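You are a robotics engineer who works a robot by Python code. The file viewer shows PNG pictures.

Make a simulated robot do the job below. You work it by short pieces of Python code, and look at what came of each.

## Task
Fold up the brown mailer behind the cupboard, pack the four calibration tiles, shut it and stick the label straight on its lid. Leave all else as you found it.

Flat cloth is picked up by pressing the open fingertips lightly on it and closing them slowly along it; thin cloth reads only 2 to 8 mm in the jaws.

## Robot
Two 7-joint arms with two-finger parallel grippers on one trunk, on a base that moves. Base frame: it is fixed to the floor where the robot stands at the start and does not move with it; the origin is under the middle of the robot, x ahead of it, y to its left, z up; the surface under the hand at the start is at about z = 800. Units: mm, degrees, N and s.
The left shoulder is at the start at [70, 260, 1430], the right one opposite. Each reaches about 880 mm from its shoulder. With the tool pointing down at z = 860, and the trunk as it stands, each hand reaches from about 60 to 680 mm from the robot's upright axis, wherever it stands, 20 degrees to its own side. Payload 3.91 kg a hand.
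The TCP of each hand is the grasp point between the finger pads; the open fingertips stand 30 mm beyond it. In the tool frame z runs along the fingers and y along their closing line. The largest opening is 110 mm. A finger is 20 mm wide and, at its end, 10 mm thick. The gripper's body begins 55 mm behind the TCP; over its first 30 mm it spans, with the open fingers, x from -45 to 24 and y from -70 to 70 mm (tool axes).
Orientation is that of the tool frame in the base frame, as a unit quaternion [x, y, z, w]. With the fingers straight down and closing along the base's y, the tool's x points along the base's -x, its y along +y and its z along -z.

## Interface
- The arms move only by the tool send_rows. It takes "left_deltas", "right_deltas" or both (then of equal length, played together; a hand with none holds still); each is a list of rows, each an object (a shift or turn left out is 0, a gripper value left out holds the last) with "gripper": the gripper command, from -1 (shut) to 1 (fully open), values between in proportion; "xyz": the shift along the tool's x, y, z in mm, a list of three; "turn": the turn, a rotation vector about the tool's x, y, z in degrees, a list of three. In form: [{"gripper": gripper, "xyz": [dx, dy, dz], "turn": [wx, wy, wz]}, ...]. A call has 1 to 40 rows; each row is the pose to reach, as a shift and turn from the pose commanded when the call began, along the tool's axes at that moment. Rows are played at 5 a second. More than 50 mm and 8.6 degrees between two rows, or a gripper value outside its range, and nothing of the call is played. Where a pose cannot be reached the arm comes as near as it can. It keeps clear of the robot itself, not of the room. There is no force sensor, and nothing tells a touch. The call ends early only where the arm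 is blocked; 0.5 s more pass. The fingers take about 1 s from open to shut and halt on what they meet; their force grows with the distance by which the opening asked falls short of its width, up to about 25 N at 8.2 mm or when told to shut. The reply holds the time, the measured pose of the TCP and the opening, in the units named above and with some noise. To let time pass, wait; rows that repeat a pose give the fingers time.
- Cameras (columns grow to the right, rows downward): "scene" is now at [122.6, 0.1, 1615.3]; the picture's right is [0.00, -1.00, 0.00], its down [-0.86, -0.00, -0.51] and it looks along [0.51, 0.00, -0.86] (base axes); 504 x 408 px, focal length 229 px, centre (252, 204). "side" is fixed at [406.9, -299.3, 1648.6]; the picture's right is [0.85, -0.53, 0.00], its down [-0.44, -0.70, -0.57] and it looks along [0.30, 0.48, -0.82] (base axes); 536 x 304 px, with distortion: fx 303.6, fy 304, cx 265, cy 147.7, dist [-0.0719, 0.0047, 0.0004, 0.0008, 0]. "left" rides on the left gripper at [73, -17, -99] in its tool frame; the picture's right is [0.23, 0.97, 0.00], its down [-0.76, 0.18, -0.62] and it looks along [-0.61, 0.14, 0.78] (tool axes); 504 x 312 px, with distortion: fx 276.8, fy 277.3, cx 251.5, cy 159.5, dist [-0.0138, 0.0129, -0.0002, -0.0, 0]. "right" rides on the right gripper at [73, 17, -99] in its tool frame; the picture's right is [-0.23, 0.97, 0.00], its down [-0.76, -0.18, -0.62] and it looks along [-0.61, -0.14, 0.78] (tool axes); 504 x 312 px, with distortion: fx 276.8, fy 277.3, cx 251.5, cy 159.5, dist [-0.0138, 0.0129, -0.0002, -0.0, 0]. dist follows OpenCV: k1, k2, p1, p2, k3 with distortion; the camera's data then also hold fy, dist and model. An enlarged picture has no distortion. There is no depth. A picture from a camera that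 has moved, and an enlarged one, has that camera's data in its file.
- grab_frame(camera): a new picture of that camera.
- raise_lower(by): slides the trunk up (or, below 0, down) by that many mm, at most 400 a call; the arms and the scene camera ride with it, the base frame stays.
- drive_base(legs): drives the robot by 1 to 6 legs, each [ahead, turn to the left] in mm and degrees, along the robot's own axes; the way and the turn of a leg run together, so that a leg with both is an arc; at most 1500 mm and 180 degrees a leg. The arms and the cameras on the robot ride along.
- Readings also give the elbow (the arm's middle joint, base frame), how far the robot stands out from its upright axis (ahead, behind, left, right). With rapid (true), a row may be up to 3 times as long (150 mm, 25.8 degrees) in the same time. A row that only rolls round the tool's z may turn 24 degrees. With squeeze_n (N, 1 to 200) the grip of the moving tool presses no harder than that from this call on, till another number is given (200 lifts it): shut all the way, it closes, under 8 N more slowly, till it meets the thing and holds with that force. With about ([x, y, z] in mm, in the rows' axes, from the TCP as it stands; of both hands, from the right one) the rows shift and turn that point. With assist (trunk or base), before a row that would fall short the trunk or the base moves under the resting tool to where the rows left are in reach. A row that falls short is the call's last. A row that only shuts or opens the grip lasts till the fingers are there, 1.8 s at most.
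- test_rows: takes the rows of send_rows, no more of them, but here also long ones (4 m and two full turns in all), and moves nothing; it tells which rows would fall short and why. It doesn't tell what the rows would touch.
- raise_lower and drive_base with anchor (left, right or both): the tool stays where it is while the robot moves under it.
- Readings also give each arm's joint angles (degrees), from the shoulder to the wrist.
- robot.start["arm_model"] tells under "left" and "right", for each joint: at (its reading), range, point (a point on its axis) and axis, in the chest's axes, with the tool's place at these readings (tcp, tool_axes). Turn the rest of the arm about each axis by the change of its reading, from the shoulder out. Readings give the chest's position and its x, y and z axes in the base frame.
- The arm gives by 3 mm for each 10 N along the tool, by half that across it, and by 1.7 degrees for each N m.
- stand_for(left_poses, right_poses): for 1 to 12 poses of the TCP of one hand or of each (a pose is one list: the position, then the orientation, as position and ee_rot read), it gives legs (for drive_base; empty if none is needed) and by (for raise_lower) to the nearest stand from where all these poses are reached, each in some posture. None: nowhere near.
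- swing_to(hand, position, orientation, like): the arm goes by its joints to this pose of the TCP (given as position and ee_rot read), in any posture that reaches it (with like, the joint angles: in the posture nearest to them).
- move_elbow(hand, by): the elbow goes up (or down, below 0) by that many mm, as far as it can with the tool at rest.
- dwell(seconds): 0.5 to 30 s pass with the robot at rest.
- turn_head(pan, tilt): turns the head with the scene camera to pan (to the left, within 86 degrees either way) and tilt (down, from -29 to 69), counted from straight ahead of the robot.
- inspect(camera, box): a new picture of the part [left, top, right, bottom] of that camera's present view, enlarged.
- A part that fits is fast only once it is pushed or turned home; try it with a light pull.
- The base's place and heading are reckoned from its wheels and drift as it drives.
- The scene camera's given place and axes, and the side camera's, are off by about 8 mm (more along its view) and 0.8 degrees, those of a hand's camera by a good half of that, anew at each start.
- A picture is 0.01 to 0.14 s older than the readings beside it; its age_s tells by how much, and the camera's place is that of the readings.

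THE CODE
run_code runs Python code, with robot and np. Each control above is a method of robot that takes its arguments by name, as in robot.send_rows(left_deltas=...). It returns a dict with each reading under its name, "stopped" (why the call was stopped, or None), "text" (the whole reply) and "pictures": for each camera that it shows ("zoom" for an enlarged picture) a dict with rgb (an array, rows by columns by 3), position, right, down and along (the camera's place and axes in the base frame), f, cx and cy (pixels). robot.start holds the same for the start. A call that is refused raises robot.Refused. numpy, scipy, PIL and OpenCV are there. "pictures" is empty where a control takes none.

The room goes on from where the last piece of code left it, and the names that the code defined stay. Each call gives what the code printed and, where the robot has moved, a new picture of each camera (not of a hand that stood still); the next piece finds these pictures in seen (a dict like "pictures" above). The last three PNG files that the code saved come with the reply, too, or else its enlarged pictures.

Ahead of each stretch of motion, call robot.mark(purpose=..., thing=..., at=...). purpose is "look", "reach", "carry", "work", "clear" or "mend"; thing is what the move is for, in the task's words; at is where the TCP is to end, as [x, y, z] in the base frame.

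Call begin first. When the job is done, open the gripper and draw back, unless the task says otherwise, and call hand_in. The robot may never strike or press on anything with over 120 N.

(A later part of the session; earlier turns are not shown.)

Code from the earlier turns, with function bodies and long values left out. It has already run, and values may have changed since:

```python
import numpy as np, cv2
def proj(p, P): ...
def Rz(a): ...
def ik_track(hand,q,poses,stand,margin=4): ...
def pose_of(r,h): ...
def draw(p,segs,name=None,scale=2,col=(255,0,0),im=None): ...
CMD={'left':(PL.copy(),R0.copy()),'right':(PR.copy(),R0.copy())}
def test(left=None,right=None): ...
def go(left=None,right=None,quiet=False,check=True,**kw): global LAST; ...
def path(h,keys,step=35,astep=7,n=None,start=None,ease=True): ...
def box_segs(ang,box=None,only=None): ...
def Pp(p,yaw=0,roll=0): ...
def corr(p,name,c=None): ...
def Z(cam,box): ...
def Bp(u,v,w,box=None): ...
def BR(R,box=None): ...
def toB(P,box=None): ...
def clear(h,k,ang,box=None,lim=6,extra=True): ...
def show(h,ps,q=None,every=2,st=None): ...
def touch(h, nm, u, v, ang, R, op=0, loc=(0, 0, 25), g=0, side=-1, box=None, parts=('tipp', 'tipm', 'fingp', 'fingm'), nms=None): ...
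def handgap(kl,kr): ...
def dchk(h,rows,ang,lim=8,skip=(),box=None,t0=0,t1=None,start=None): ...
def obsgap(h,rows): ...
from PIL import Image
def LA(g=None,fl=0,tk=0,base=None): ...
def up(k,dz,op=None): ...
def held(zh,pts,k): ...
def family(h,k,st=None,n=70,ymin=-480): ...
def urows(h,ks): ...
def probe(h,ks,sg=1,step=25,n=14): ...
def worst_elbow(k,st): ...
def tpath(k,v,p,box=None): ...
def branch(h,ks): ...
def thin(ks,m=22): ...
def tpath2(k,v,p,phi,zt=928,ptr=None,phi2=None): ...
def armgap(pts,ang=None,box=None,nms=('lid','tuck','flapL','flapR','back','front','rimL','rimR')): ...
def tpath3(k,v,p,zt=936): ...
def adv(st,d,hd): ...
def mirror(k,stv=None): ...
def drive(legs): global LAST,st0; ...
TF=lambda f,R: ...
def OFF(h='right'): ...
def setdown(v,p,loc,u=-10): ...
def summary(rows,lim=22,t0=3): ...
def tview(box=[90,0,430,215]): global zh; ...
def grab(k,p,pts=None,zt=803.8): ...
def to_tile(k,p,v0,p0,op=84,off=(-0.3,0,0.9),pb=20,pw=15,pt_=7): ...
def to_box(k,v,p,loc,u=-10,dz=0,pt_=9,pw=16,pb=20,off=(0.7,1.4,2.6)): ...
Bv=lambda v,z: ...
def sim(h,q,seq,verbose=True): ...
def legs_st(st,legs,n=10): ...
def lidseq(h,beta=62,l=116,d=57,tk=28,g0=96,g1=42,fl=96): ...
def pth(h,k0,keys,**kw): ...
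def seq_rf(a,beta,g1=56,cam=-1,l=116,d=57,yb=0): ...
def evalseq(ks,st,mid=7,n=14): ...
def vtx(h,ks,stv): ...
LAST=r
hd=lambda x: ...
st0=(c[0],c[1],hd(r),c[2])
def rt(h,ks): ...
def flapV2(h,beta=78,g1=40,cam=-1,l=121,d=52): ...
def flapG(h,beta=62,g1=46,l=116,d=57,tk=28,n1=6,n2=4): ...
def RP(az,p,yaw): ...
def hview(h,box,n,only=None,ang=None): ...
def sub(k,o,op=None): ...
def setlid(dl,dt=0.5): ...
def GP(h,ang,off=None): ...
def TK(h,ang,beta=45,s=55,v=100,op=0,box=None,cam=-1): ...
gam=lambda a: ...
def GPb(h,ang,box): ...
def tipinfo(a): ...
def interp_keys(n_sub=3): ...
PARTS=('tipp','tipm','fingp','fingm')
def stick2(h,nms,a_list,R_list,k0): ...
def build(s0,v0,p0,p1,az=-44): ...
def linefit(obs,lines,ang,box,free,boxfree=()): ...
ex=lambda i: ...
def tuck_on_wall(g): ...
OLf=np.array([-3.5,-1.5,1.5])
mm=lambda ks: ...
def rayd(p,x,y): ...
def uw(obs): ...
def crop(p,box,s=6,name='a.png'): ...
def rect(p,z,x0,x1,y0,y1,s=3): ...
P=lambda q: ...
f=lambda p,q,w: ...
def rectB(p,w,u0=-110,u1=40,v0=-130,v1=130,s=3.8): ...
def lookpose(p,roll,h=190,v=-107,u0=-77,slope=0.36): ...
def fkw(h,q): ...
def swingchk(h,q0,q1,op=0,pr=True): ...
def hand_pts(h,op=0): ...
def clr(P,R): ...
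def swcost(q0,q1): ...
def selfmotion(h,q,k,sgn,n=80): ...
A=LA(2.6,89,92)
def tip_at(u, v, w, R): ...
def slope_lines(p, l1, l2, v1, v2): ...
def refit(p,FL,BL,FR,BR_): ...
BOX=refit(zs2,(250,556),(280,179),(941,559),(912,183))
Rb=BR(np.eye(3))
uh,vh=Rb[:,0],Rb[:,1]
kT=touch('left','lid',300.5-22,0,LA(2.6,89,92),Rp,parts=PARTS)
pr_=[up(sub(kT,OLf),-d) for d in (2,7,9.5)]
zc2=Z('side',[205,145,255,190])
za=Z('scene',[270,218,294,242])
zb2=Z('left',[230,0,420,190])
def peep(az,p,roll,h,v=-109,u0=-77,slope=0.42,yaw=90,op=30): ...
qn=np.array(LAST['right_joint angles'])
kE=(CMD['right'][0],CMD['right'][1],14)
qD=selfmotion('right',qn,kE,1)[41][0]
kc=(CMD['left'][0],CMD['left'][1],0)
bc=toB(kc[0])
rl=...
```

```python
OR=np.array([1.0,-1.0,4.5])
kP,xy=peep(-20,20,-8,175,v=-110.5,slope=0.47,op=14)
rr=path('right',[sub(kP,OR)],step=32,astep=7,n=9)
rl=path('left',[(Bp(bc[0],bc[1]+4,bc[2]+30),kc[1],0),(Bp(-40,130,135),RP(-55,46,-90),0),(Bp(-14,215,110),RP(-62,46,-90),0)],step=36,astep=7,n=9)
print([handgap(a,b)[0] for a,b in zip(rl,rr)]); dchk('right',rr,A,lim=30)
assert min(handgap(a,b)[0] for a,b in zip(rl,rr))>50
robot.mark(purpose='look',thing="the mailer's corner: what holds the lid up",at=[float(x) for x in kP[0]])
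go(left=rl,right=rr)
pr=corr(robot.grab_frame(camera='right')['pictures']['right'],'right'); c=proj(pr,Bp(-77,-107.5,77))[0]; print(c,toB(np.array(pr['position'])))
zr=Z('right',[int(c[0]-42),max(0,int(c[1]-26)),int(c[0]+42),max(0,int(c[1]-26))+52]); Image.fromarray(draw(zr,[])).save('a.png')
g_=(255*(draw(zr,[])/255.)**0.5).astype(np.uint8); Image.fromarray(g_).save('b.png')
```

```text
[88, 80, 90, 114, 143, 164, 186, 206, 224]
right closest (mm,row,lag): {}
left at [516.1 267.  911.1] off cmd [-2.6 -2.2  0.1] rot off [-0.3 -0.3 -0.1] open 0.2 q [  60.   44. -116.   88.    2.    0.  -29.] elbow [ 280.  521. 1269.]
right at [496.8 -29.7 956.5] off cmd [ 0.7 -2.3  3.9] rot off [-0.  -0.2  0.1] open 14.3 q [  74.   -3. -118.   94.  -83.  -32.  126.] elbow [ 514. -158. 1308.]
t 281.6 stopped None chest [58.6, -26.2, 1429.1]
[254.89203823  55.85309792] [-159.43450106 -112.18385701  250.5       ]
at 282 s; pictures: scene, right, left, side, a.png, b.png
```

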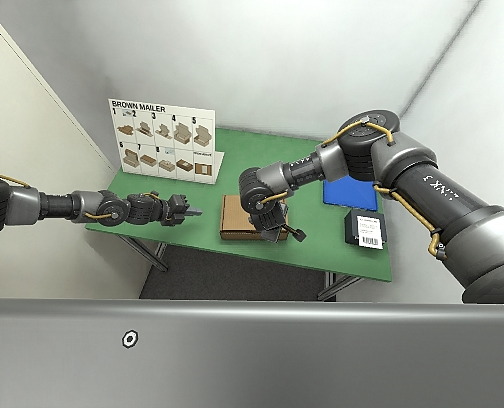

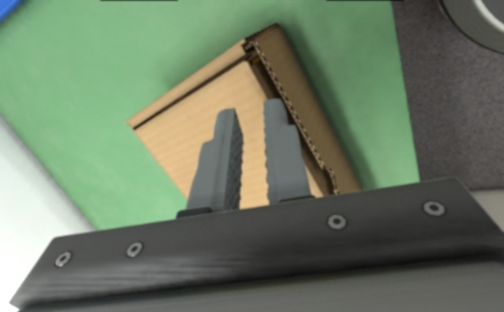

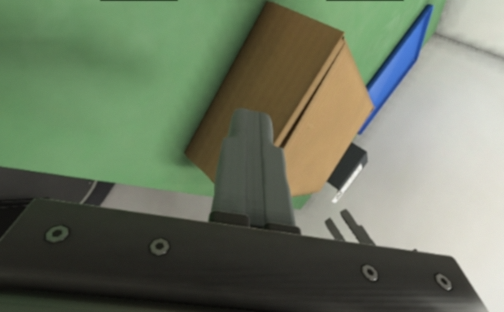

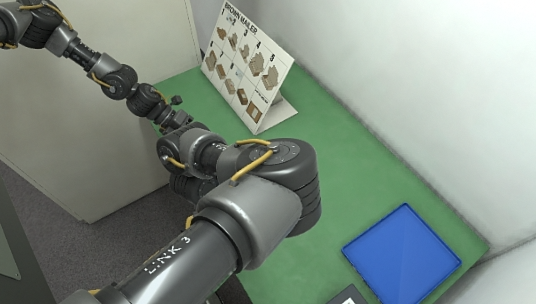

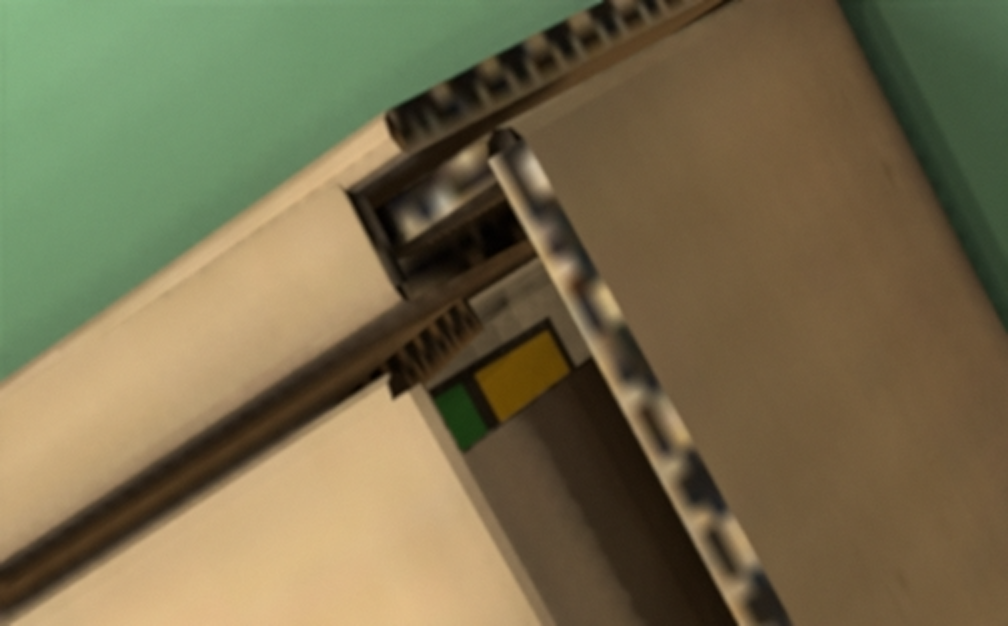

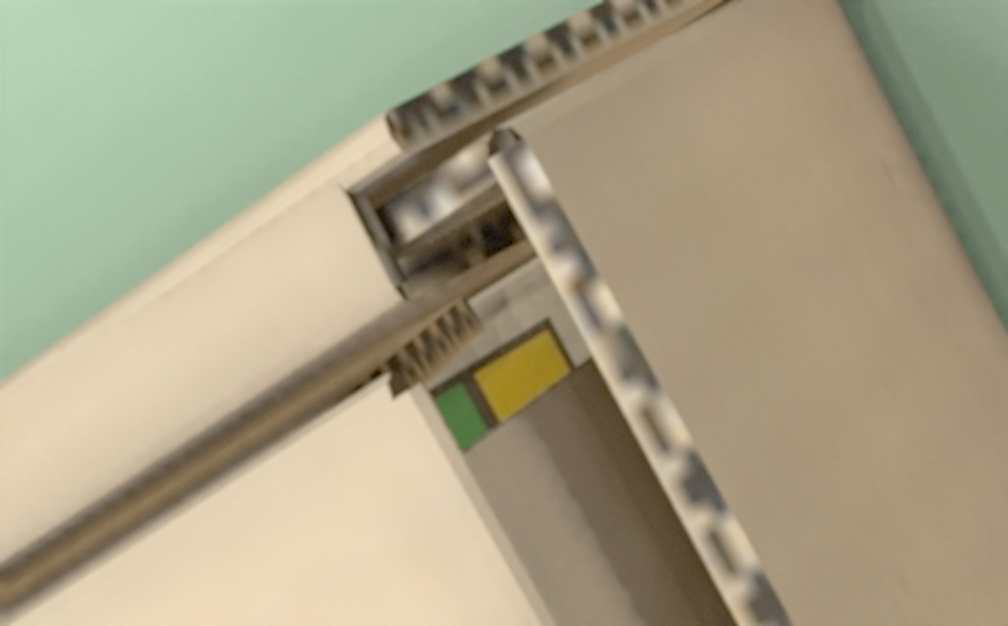

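```python
zr0=zr
zw=Z('right',[215,10,320,90]); Image.fromarray((255*(draw(zw,[])/255.)**0.6).astype(np.uint8)).save('a.png')
print('rim end',f(zr,(345,192),77.5),f(zr,(405,295),77.5),'lid corner',f(zr,(385,375),82.5),'tuck edge',f(zr,(465,452),80))
print('pattern corner',f(zr,(549,319),11.8),f(zr,(432,393),11.8),'tile edge',f(zr,(470,298),11.8),f(zr,(538,258),11.8),'flap corner',f(zr,(462,300),14),f(zr,(481,332),14))
Image.fromarray(cv2.resize((255*(zr['rgb'][100:240,170:320]/255.)**0.5).astype(np.uint8),None,fx=7,fy=7,interpolation=cv2.INTER_CUBIC)).save('b.png')
```

```text
rim end [ -72.3 -117.9   77.5] [ -72.4 -111.8   77.5] lid corner [ -71.5 -109.    82.5] tuck edge [ -72.1 -103.3   80. ]
pattern corner [ -48.6 -104.7   11.8] [ -37.2 -104.7   11.8] tile edge [ -43.8 -109.    11.8] [ -50.2 -108.8   11.8] flap corner [ -44.3 -109.2   14. ] [ -44.3 -106.5   14. ]
at 282 s; pictures: a.png, b.png
```

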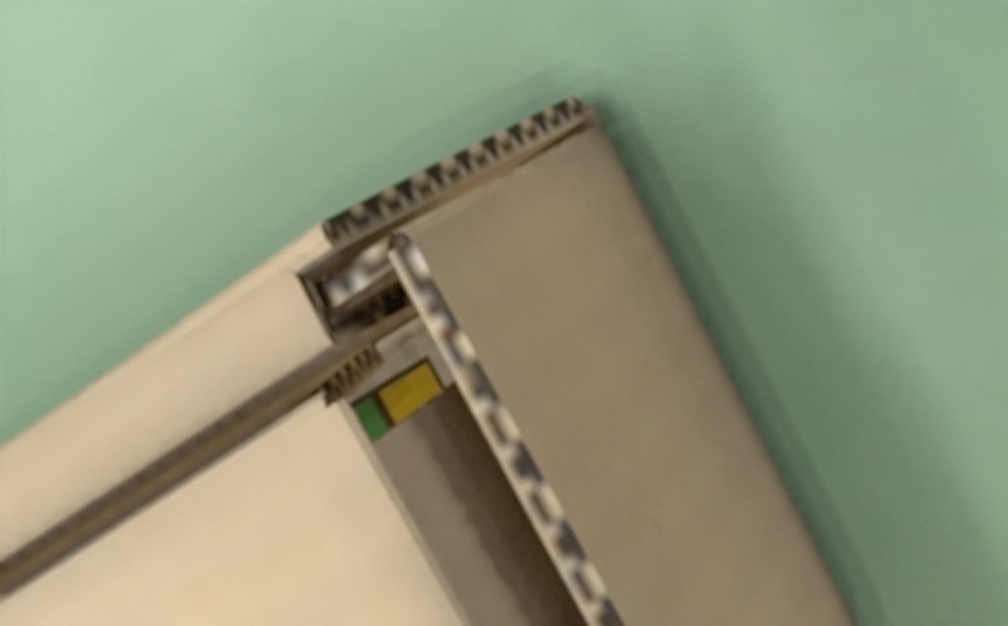

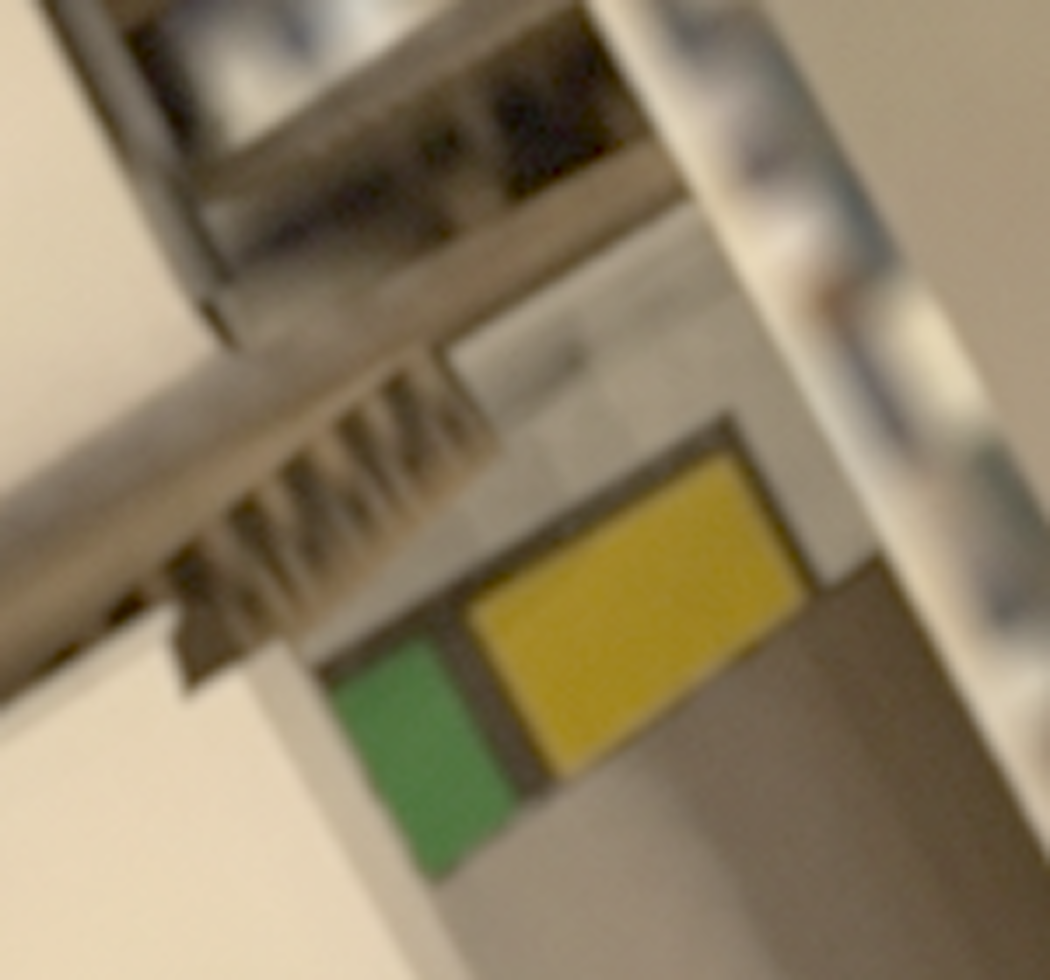

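```python
def tip_lead(u,v,w,R,sg):
    V=np.array([[x,y,30] for x in(-10,10) for y in(-10,10)])@R.T; d=sg*(V@Rb[:,1]); m=V[d>d.max()-0.5].mean(0); return (Bp(u,v,w)-m,R,0)
Rr=BR(Pp(15,90,22)); kHr=tip_lead(-10,-121,28,Rr,+1); print(toB(kHr[0]).round(0),clear('right',kHr,A,lim=14))
kSr=(kHr[0]-110*vh,Rr,0); kEr=(kHr[0]+58*vh,Rr,0); bs=toB(kSr[0])
rr=path('right',[(Bp(-55,-170,140),BR(Rz(-8)@Pp(17,90,8)),4),(Bp(bs[0]-4,bs[1]+6,95),Rr,0),sub(kSr,OR)],step=36,astep=7)
kHl=tip_lead(-10,121.5+58,28,Rtap_:=RP(-62,46,-90),-1); kSl=(kHl[0]+110*vh,Rtap_,0); bl=toB(kSl[0])
rl=path('left',[(Bp(bl[0],bl[1]-25,75),Rtap_,0),sub(kSl,OLf)],n=len(rr))
qn=np.array(LAST['right_joint angles'])
print(len(rr),bs.round(0),bl.round(0),[worst_elbow(k,st0) for k in rr[2::2]+[kSr,kEr]])
show('right',rr+[kHr,kEr],every=2); dchk('right',rr,A,lim=30); print(obsgap('right',rr+[kEr]),obsgap('left',rl))
print(test(rl,rr)[:100], rt('right',rr+[kHr,kEr]))
```

```text
[ -16. -142.   51.] ['tipp/fearR 3', 'fingp/fearR 13', 'tipm/fearR 3', 'fingm/fearR 13', 'tipp/bearR 14', 'tipm/bearR 5', 'tipp/flapR 10', 'tipm/flapR 10', 'tipp/outR 0', 'fingp/outR 9', 'tipm/outR 0', 'fingm/outR 9', 'tipp/inR 7', 'tipm/inR 7']
9 [ -16. -252.   51.] [-15. 319.  42.] [-400, -463, -483, -461, -463, -357]
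   2 [517. -65. 950.] [  74.    9. -119.  101.  -70.  -38.  110.] elb [ 533. -239. 1315.] err 0
   4 [ 546. -113.  942.] [  75.   26. -121.  105.  -45.  -38.   77.] elb [ 527. -351. 1323.] err 0
   6 [ 585. -170.  916.] [  72.   39. -123.   96.  -22.  -20.   47.] elb [ 497. -432. 1319.] err 0
   8 [ 599. -188.  873.] [  66.   38. -124.   84.  -14.   -7.   37.] elb [ 486. -432. 1291.] err 0
   10 [581. -82. 852.] [  63.   25. -121.   80.  -17.  -14.   44.] elb [ 500. -354. 1258.] err 0
   11 [571. -25. 852.] [  62.   19. -120.   77.  -19.  -16.   47.] elb [ 502. -310. 1248.] err 0
right closest (mm,row,lag): {'cam/disp': (-3.0, 9.0, 0), 'tipp/table': (15.0, 9.0, 0), 'tipm/table': (17.0, 9.0, 0), 'stalk/disp': (28.0, 9.0, 0)}
{'disp': (9, 'cam'), 'tray': (91, 'tipm'), 'card': (295, 'tipm'), 'label': (5, 'cam')} {'disp': (541, 'tipp'), 'tray': (491, 'tipp'), 'card': (160, 'cam'), 'label': (562, 'tipp')}
every row is in reach ok
at 282 s; pictures: scene, side
```

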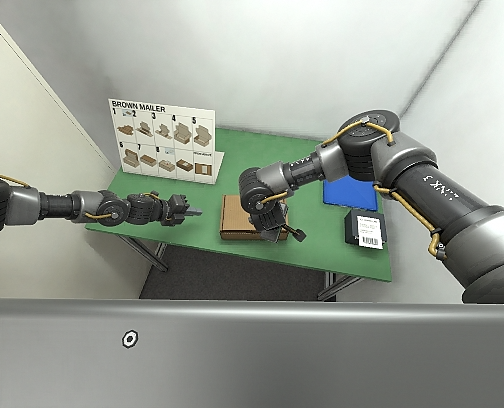

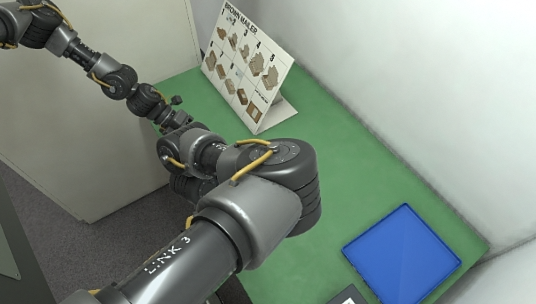

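```python
for p_,ro,ru in ((0,8,95),(5,8,95),(-5,8,100),(0,10,90)):
    Rr=BR(Pp(p_,90,ro)); kHr=tip_lead(-10,-121,24,Rr,+1)
    kSr=(kHr[0]-ru*vh,Rr,0); kEr=(kHr[0]+58*vh,Rr,0); bs=toB(kSr[0])
    rr=path('right',[(Bp(-48,-150,135),BR(Rz(-8)@Pp((20+p_)/2-3,90,1)),4),(Bp(bs[0]-4,bs[1]+14,92),Rr,0),sub(kSr,OR)],step=36,astep=7)
    o=ik_track('right',qn,[k[:2] for k in rr+[kHr,kEr]],st0)
    print(p_,ro,ru,len(rr),'worst',[worst_elbow(k,st0) for k in rr[2:]],'track',[round(x[1][1]) for x in o[2:]],o[len(rr)-1][0].round(0),obsgap('right',rr)['disp'],obsgap('right',rr)['label'])
    print('   ',clear('right',kHr,A,lim=12),rt('right',rr+[kHr,kEr]))
```

```text
0 8 95 9 worst [-367, -389, -406, -415, -416, -410, -401] track [-263, -300, -328, -346, -351, -346, -339, -272, -223] [  67.   24. -121.   69.  -40.   -1.   48.] (51, 'cam') (53, 'cam')
    ['tipp/fearR 3', 'fingp/fearR 6', 'tipm/fearR 3', 'fingm/fearR 6', 'tipm/bearR 5', 'fingm/bearR 6', 'tipp/flapR 10', 'tipm/flapR 10', 'tipp/outR 0', 'fingp/outR 3', 'tipm/outR 0', 'fingm/outR 3', 'fingp/rimR 6', 'fingm/rimR 6', 'tipp/inR 7', 'fingp/inR 9', 'tipm/inR 7', 'fingm/inR 9'] ok
5 8 95 8 worst [-379, -403, -420, -427, -423, -414] track [-280, -319, -348, -363, -361, -354, -285, -236] [  67.   26. -122.   74.  -35.   -8.   48.] (47, 'cam') (49, 'cam')
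    ['tipp/fearR 3', 'fingp/fearR 6', 'tipm/fearR 3', 'fingm/fearR 6', 'tipm/bearR 5', 'fingm/bearR 6', 'tipp/flapR 10', 'tipm/flapR 10', 'tipp/outR 0', 'fingp/outR 3', 'tipm/outR 0', 'fingm/outR 3', 'fingp/rimR 6', 'fingm/rimR 5', 'tipp/inR 7', 'fingp/inR 9', 'tipm/inR 7', 'fingm/inR 9'] ok
-5 8 100 9 worst [-365, -385, -401, -409, -407, -400, -390] track [-262, -298, -324, -339, -339, -333, -324, -254, -205] [  67.   21. -121.   62.  -44.    7.   46.] (51, 'cam') (54, 'cam')
    ['tipp/fearR 3', 'fingp/fearR 6', 'tipm/fearR 3', 'fingm/fearR 6', 'tipm/bearR 5', 'fingm/bearR 6', 'tipp/flapR 10', 'tipm/flapR 10', 'tipp/outR 0', 'fingp/outR 3', 'tipm/outR 0', 'fingm/outR 3', 'fingp/rimR 5', 'fingm/rimR 6', 'tipp/inR 7', 'fingp/inR 9', 'tipm/inR 7', 'fingm/inR 9'] ok
0 10 90 8 worst [-375, -398, -414, -418, -412, -402] track [-277, -315, -343, -354, -351, -342, -280, -232] [  67.   24. -120.   69.  -38.    0.   47.] (46, 'cam') (49, 'cam')
    ['tipp/fearR 3', 'fingp/fearR 7', 'tipm/fearR 3', 'fingm/fearR 7', 'tipm/bearR 5', 'fingm/bearR 7', 'tipp/flapR 10', 'tipm/flapR 10', 'tipp/outR 0', 'fingp/outR 4', 'tipm/outR 0', 'fingm/outR 4', 'fingp/rimR 7', 'fingm/rimR 7', 'tipp/inR 7', 'fingp/inR 10', 'tipm/inR 7', 'fingm/inR 10'] ok
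at 282 s; pictures: scene, side
```

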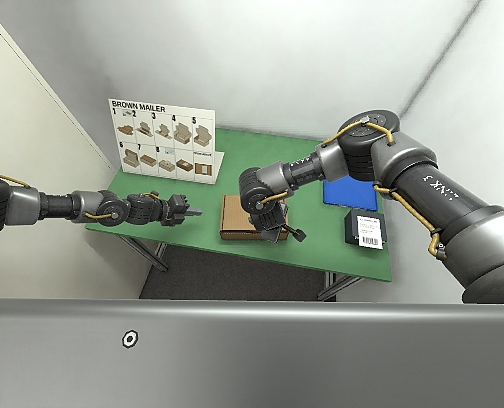

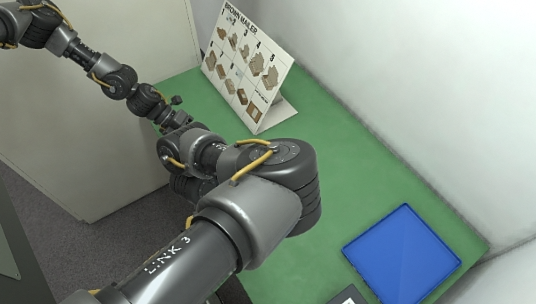

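```python
Rr=BR(Pp(-3,90,10)); kHr=tip_lead(-10,-121,24,Rr,+1)
kSr=(kHr[0]-97*vh,Rr,0); kEr=(kHr[0]+58*vh,Rr,0); bs=toB(kSr[0])
rr=path('right',[(Bp(-48,-150,135),BR(Rz(-8)@Pp(5,90,1)),4),(Bp(bs[0]-4,bs[1]+14,92),Rr,0),sub(kSr,OR)],step=36,astep=7)
kHl=tip_lead(-10,121.5+58,26,Rtap_,-1); kSl=(kHl[0]+97*vh,Rtap_,0); bl=toB(kSl[0])
rl=path('left',[(Bp(bl[0],bl[1]-25,75),Rtap_,0),sub(kSl,OLf)],n=len(rr))
print([worst_elbow(k,st0) for k in rr[2:]]); dchk('right',rr,A,lim=30)
robot.mark(purpose='mend',thing="the mailer: tap its sides to slide the tiles clear of the flap",at=[float(x) for x in kSr[0]])
go(left=rl,right=rr)
kr=(*pose_of(LAST,'right'),0); V=np.array([toB(v) for v in np.array([[x,y,30] for x in(-10,10) for y in(-10,10)])@kr[1].T+kr[0]]); print(V.round(1))
```

```text
[-365, -386, -404, -414, -414, -408, -398]
right closest (mm,row,lag): {'tipp/lid': (30.0, 3.25, 0), 'tipp/flapR': (30.0, 3.25, 0), 'tipp/table': (17.0, 9.0, 0), 'tipm/table': (17.0, 9.0, 0)}
left at [503.  359.5 840. ] off cmd [-2.  -1.   0.9] rot off [-0.3 -0.3 -0.1] open 0.2 q [  50.   43. -115.   65.    8.   20.  -32.] elbow [ 258.  511. 1233.]
right at [ 608.7 -169.9  850.2] off cmd [ 4.  -0.5  1.9] rot off [-0.   0.1  0.1] open 0.0 q [  69.   22. -125.   66.  -38.    7.   49.] elbow [ 519. -334. 1286.]
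t 283.8 stopped None chest [58.9, -26.7, 1432.5]
[[   3.  -218.1   20.9]
 [ -17.  -218.1   22. ]
 [   2.8 -237.8   17.4]
 [ -17.1 -237.8   18.5]]
at 284 s; pictures: scene, right, left, side
```

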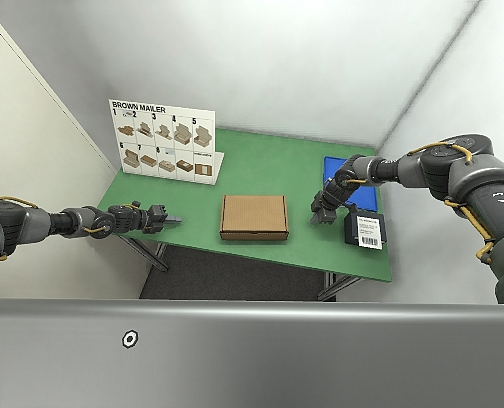

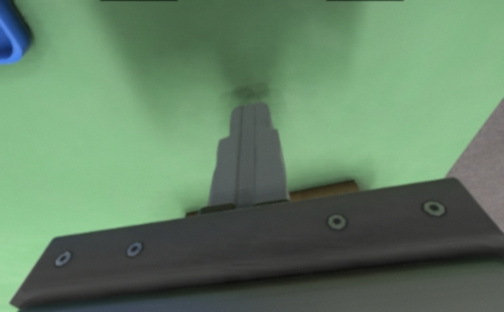

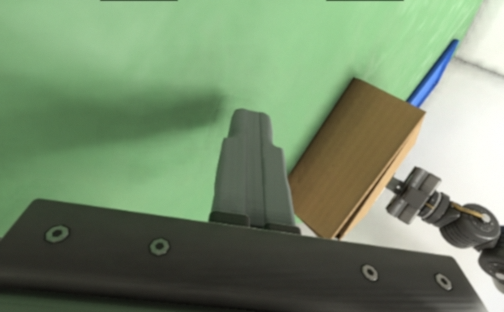

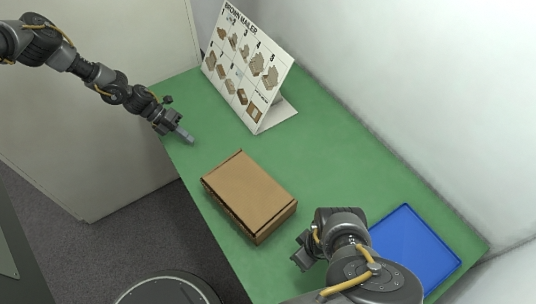

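```python
kc=(CMD['right'][0],CMD['right'][1],0)
rows=[(kc[0]+d*vh-2*uh*d/164+[0,0,1.5*d/164],kc[1],0) for d in (82,164)]
robot.mark(purpose='mend',thing="the mailer: tap its right side to close up the tiles",at=[float(x) for x in rows[-1][0]])
go(right=rows,rapid=True)
zs2=Z('scene',[185,180,285,255]); Image.fromarray(draw(zs2,box_segs(A,BOX,only=['lid','front','rimL','rimR']))).save('a.png')
zc2=Z('side',[180,130,290,240]); Image.fromarray(draw(zc2,[])).save('c.png')
```

```text
left at [503.2 359.7 838.4] off cmd [-1.8 -0.8 -0.7] rot off [-0.4 -0.3 -0.1] open 0.2 q [  50.   43. -115.   65.    8.   20.  -32.] elbow [ 254.  513. 1233.]
right at [575.8  -4.7 852.9] off cmd [3.  3.8 3.1] rot off [-0.1 -0.2  0.1] open 0.0 q [  66.    3. -120.   57.  -44.    3.   58.] elbow [ 510. -205. 1266.]
t 285.1 stopped None chest [60.1, -25.1, 1432.2]
at 285 s; pictures: scene, right, side, a.png, c.png
```

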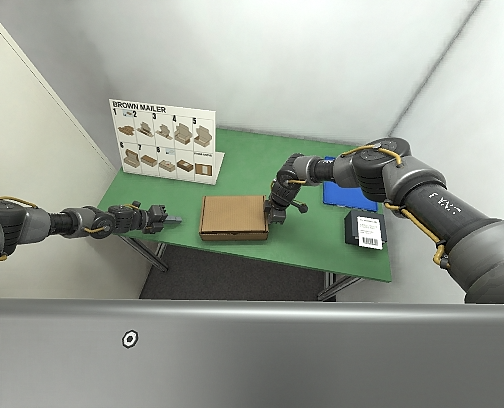

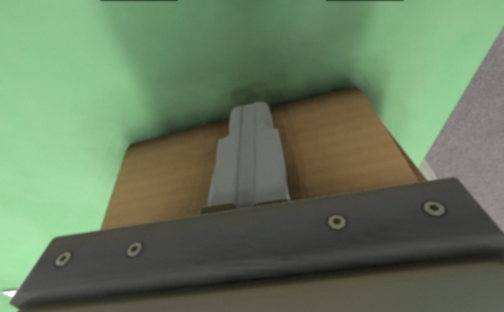

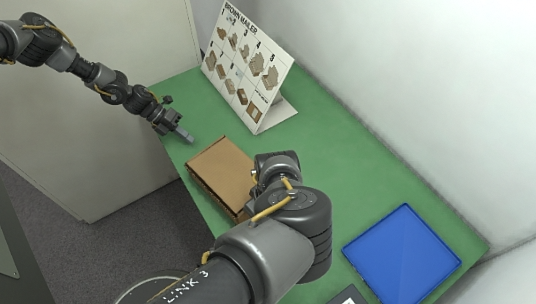

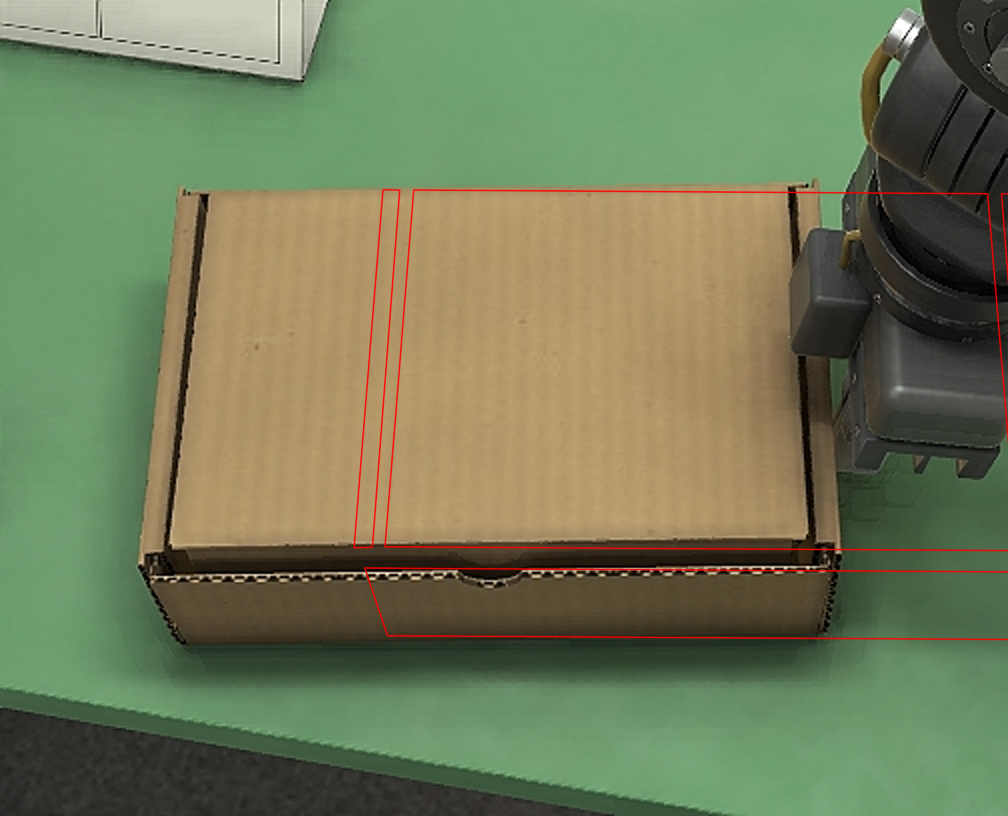

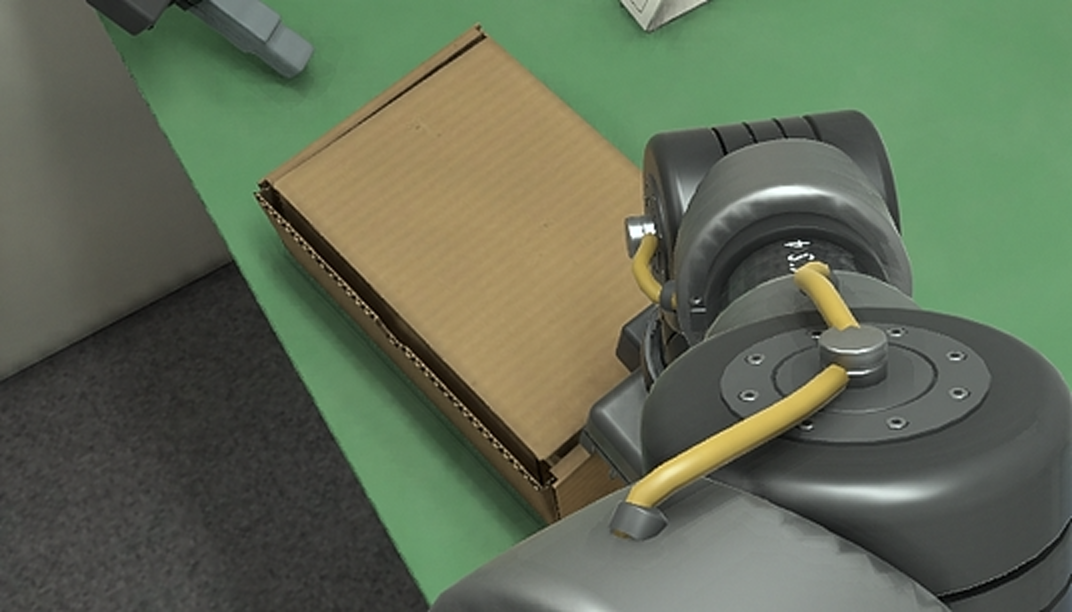

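```python
BOX=refit(zs2,(143,566),(182,189),(838,553),(815,181)); Rb=BR(np.eye(3)); uh,vh=Rb[:,0],Rb[:,1]
kc=(CMD['right'][0],CMD['right'][1],0); bc=toB(kc[0])
kE=(np.array([690,-60,950.]),Rz(10)@Pp(45,90),14)
rr=path('right',[(Bp(bc[0]+14,bc[1]-20,bc[2]+30),BR(Pp(4,90,8)),0),kE],step=32,astep=7)
Rtap_=RP(-62,46,-90); kHl=tip_lead(-8,121.5,26,Rtap_,-1); kSl=(kHl[0]+97*vh,Rtap_,0)
OLs=np.array([-2,-1,0.5]); rl=path('left',[sub(kSl,OLs)],n=len(rr))
print(len(rr),(sub(kSl,OLs)[0]-CMD['left'][0]).round(1),[worst_elbow(k,st0) for k in rr]); dchk('right',rr,A,lim=20,t0=1)
robot.mark(purpose='mend',thing="the mailer: tap its left side to slide the tiles clear of the flap",at=[float(x) for x in kSl[0]])
go(left=rl,right=rr)
kl=(*pose_of(LAST,'left'),0); V=np.array([toB(v) for v in np.array([[x,y,30] for x in(-10,10) for y in(-10,10)])@kl[1].T+kl[0]]); print(V.round(1))
kc=(CMD['left'][0],CMD['left'][1],0); print(rt('left',[(kc[0]-d*vh,kc[1],0) for d in (82,164)]), handgap((kc[0]-164*vh,kc[1],0),kE))
```

```text
{'x': np.float64(556.9), 'y': np.float64(133.4), 'yaw': np.float64(12.0)} res [1. 2. 2. 3.]
9 [-9.9 14.4  1. ] [-300, -316, -330, -343, -352, -358, -361, -360, -357]
right closest (mm,row,lag): {'tipp/outR': (12.0, 1.0, 0.18), 'tipm/outR': (12.0, 1.0, 0.18), 'tipp/fearR': (15.0, 1.0, 0.18), 'fingp/fearR': (18.0, 1.0, 0.18), 'tipm/fearR': (15.0, 1.0, 0.18), 'fingm/fearR': (18.0, 1.0, 0.18), 'tipm/bearR': (16.0, 1.0, 0.18), 'fingm/bearR': (19.0, 1.0, 0.18), 'fingp/outR': (15.0, 1.0, 0.18), 'fingm/outR': (15.0, 1.0, 0.18), 'fingp/rimR': (17.0, 1.0, 0.18), 'fingm/rimR': (18.0, 1.0, 0.18), 'tipp/inR': (18.0, 1.0, 0.18), 'tipm/inR': (18.0, 1.0, 0.18)}
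left at [493.4 373.3 840. ] off cmd [-1.7 -1.5 -0.1] rot off [-0.4 -0.4 -0.6] open 0.2 q [  50.   45. -115.   66.    8.   20.  -32.] elbow [ 245.  524. 1237.]
right at [691.2 -60.2 953.4] off cmd [ 1.2 -0.2  3.4] rot off [-0.2  0.1  0.1] open 13.5 q [  74.   16. -125.   84.  -24.  -52.   54.] elbow [ 534. -293. 1312.]
t 288.5 stopped None chest [58.4, -26.2, 1431.1]
[[-14.4 230.   11.1]
 [ -8.1 217.8  25.6]
 [  3.4 239.2  11.1]
 [  9.7 227.   25.6]]
ok (259, 'house', 'sidebox')
at 288 s; pictures: scene, right, left, side
```

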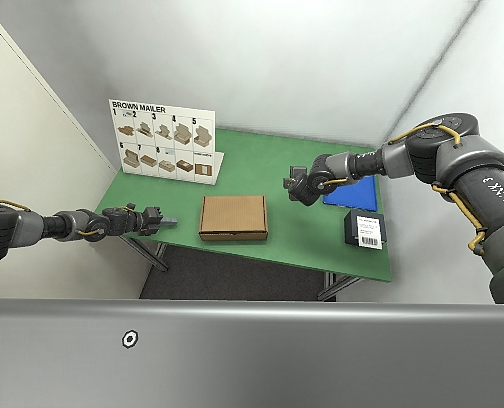

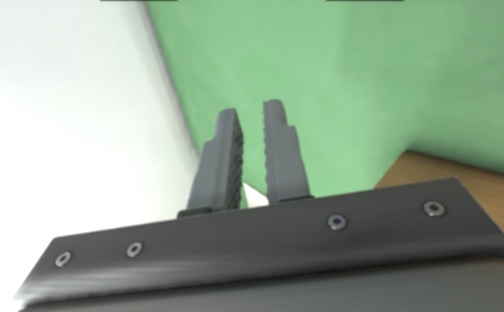

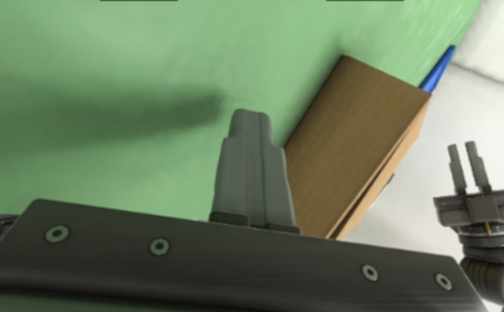

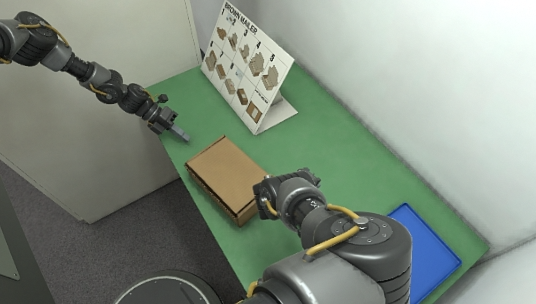

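```python
rows=[(kc[0]-d*vh+[0,0,3],kc[1],0) for d in (82,164)]
robot.mark(purpose='mend',thing="the mailer: tap its left side to slide the tiles clear of the flap",at=[float(x) for x in rows[-1][0]])
go(left=rows,rapid=True)
zs2=Z('scene',[200,180,300,255]); Image.fromarray(draw(zs2,[])).save('a.png')
zc2=Z('side',[190,135,300,245]); Image.fromarray(draw(zc2,[])).save('c.png')
```

```text
left at [528.5 211.9 842.1] off cmd [-0.6 -2.5 -1. ] rot off [ 0.  -0.4 -0.2] open 0.2 q [  50.   32. -113.   75.    4.   -0.  -29.] elbow [ 295.  459. 1208.]
right at [690.9 -59.9 953.5] off cmd [0.9 0.1 3.5] rot off [-0.2  0.1  0.1] open 13.5 q [  74.   17. -125.   85.  -24.  -52.   54.] elbow [ 534. -291. 1311.]
t 290.0 stopped None chest [59.7, -25.8, 1430.9]
at 290 s; pictures: scene, left, side, a.png, c.png
```

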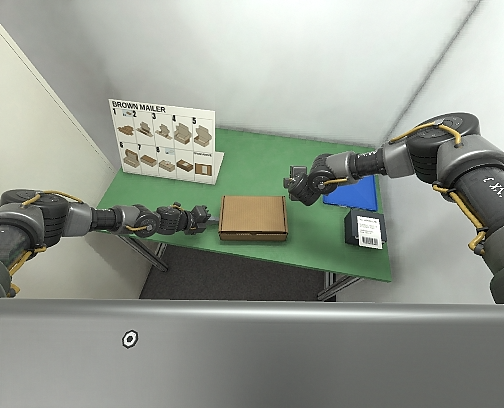

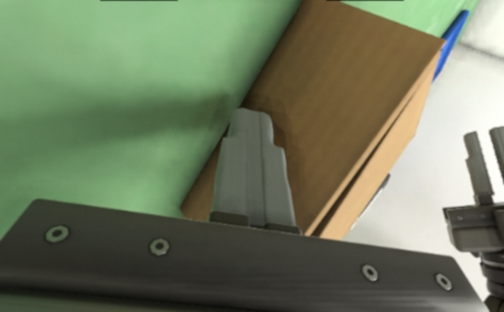

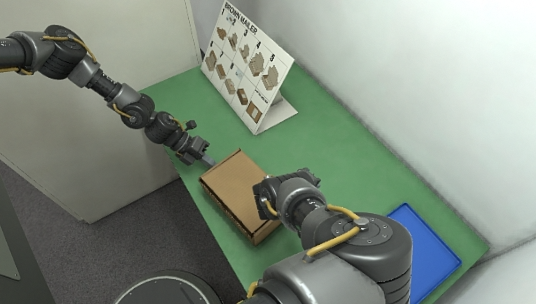

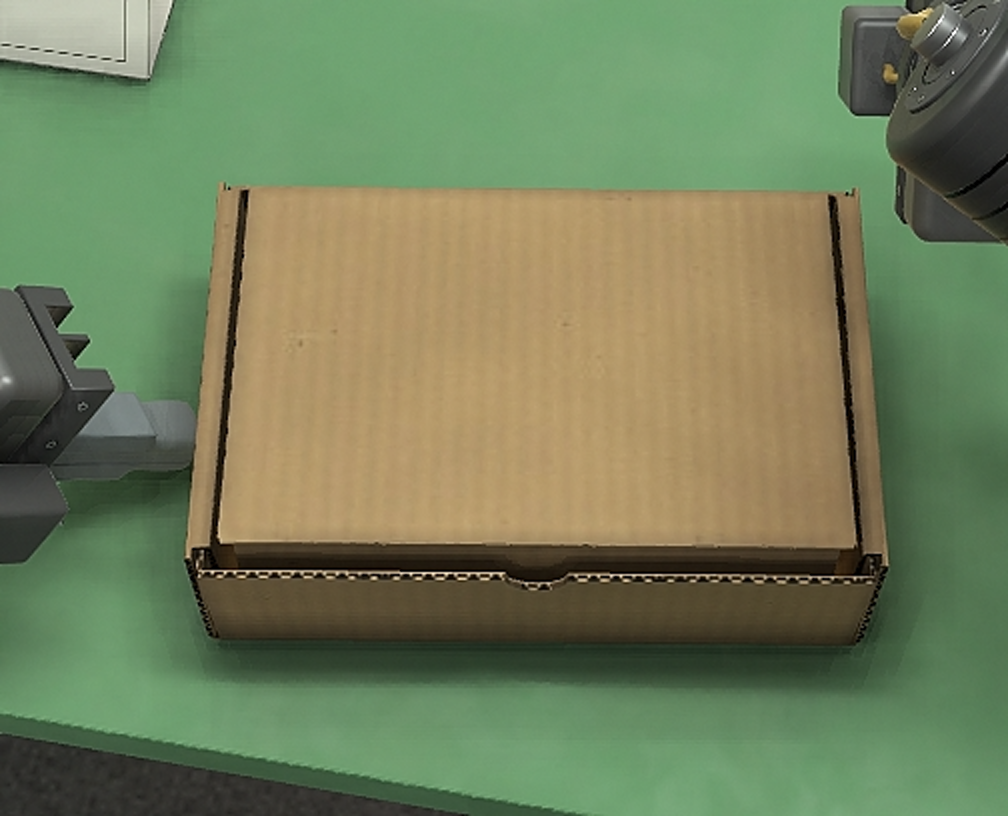

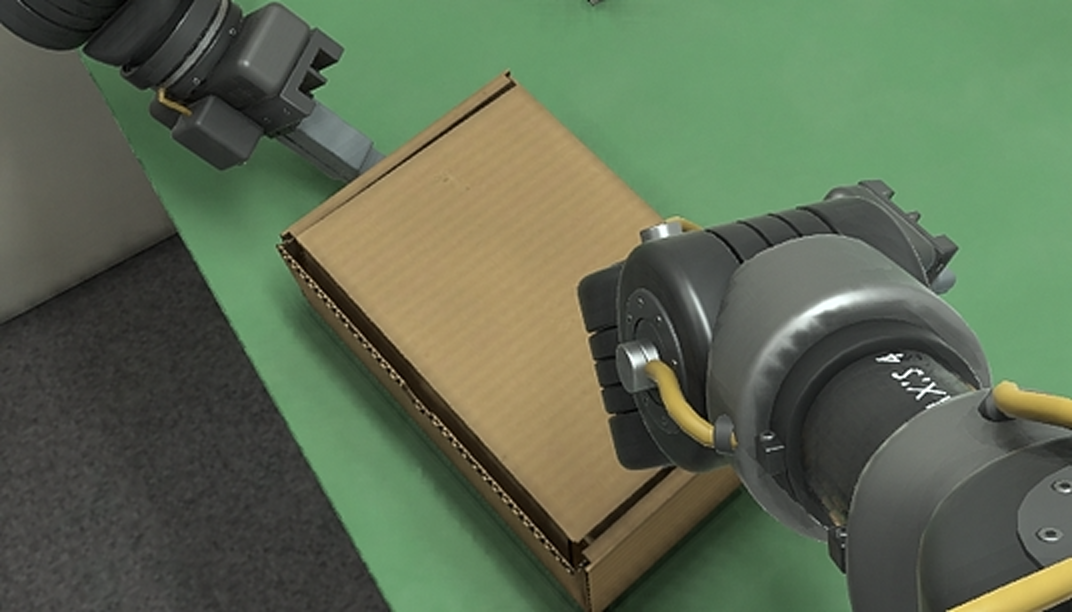

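```python
BOX=refit(zs2,(188,559),(222,185),(884,567),(856,190)); Rb=BR(np.eye(3)); uh,vh=Rb[:,0],Rb[:,1]
A=LA(3.2,89,92)
Rp=RP(-48,44,-90)
kT=touch('left','lid',300.5-22,0,LA(2.6,89,92),Rp,parts=PARTS)
kc=(CMD['left'][0],CMD['left'][1],0); bc=toB(kc[0]); bt=toB(kT[0]-OLf)
rl=path('left',[(Bp(bc[0],bc[1]+14,bc[2]+25),kc[1],0),(Bp(bc[0]-10,bc[1]+4,116),RP(-57,45,-90),0),(Bp(bt[0]+8,bt[1]+45,128),Rp,0),(Bp(bt[0],bt[1]+2,bt[2]+9),Rp,0)],step=32,astep=7)
dchk('left',mm(rl),A,lim=12,t0=1)
pr_=[up(sub(kT,OLf),-d) for d in (2,7,9.5)]
robot.mark(purpose='work',thing="shut the mailer: press the lid home",at=[float(x) for x in pr_[-1][0]])
go(left=rl+pr_)
zc2=Z('side',[205,145,255,190]); Image.fromarray(draw(zc2,[])).save('c.png')
za=Z('scene',[270,218,294,242]); Image.fromarray(draw(za,[])).save('a.png')
zb2=Z('left',[230,0,420,190]); Image.fromarray(draw(zb2,[])).save('b.png')
```

```text
{'x': np.float64(568.4), 'y': np.float64(63.3), 'yaw': np.float64(10.2)} res [2. 3. 1. 2.]
left closest (mm,row,lag): {'tipm/lid': (8.0, 9.0, 0), 'tipp/outL': (10.0, 1.0, 0.18)}
left at [502.6  66.1 900.9] off cmd [-3.8 -0.   1.8] rot off [-0.2 -0.5 -0.3] open 0.2 q [  51.   23. -111.   95.    3.  -38.  -20.] elbow [ 327.  407. 1193.]
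right at [691.1 -60.5 953.3] off cmd [ 1.1 -0.5  3.3] rot off [-0.1  0.   0.2] open 13.5 q [  74.   17. -125.   84.  -24.  -52.   54.] elbow [ 534. -291. 1311.]
t 292.7 stopped None chest [58.8, -26.8, 1430.3]
at 293 s; pictures: scene, left, side, c.png, a.png, b.png
```

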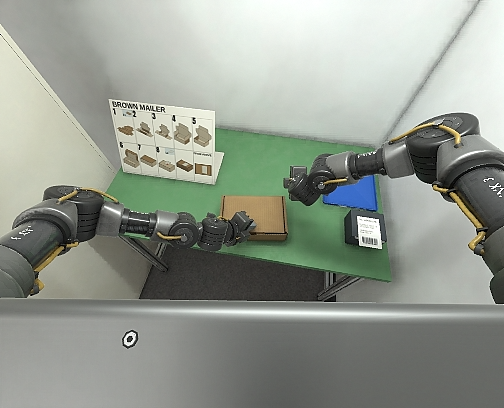

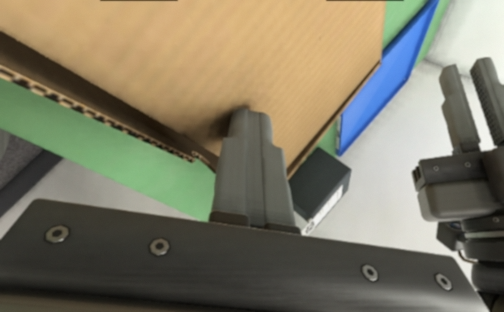

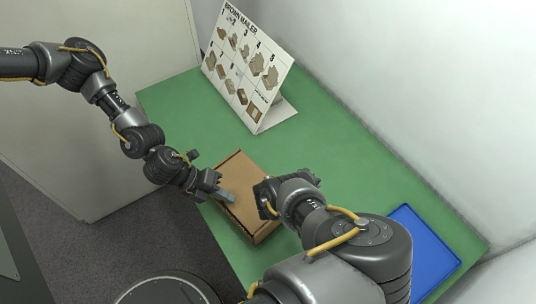

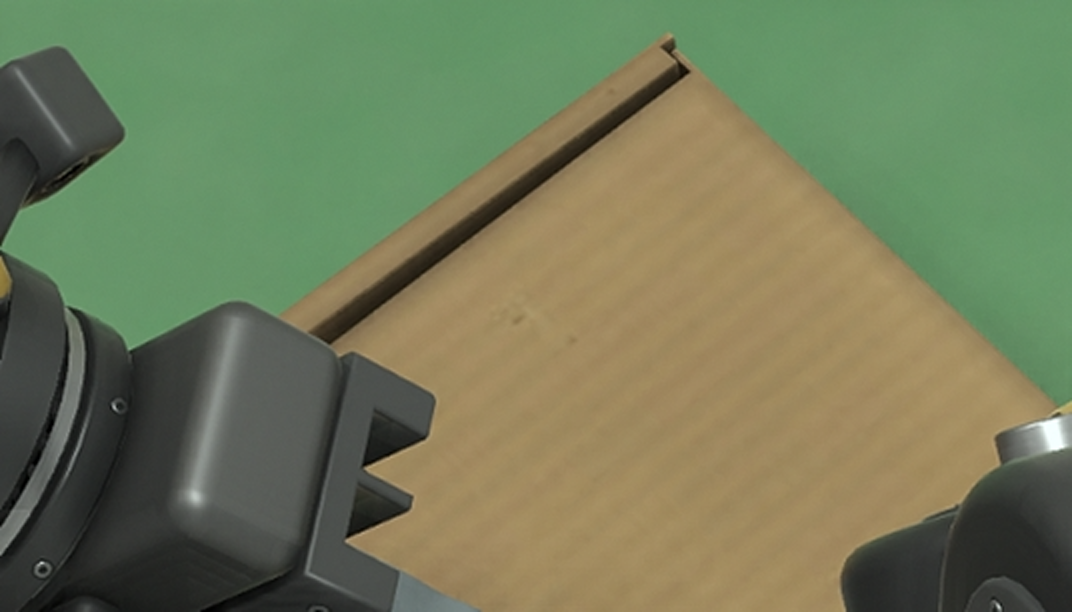

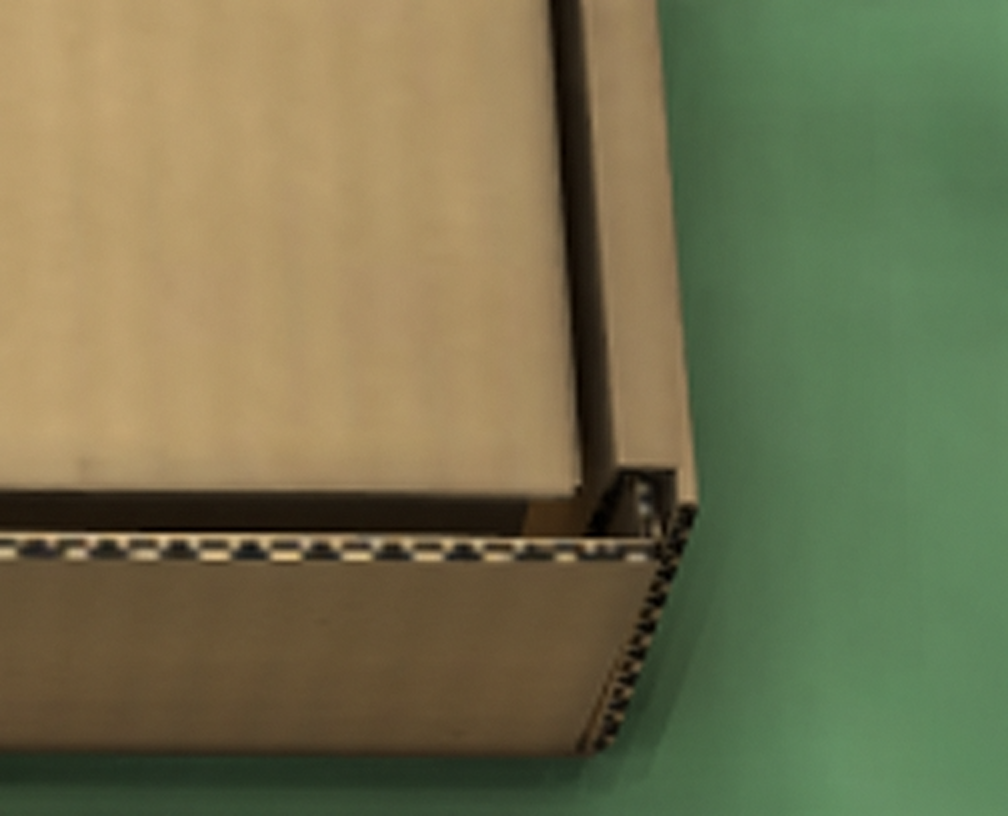

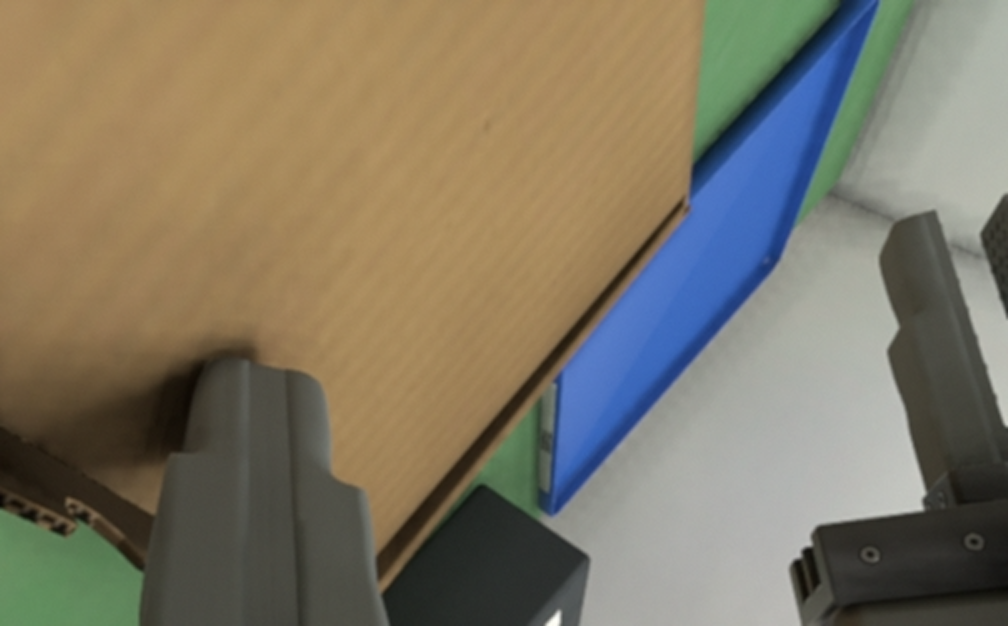

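```python
A=LA(0,89,90)
zL=Z('scene',[335,200,395,256]); Image.fromarray(draw(zL,[])).save('a.png')
zc=Z('scene',[150,140,225,190]); Image.fromarray(draw(zc,[])).save('b.png')
print(zL['position'])
```

```text
[ 181.34100205   -3.41971888 1617.38764916]
at 293 s; pictures: a.png, b.png
```

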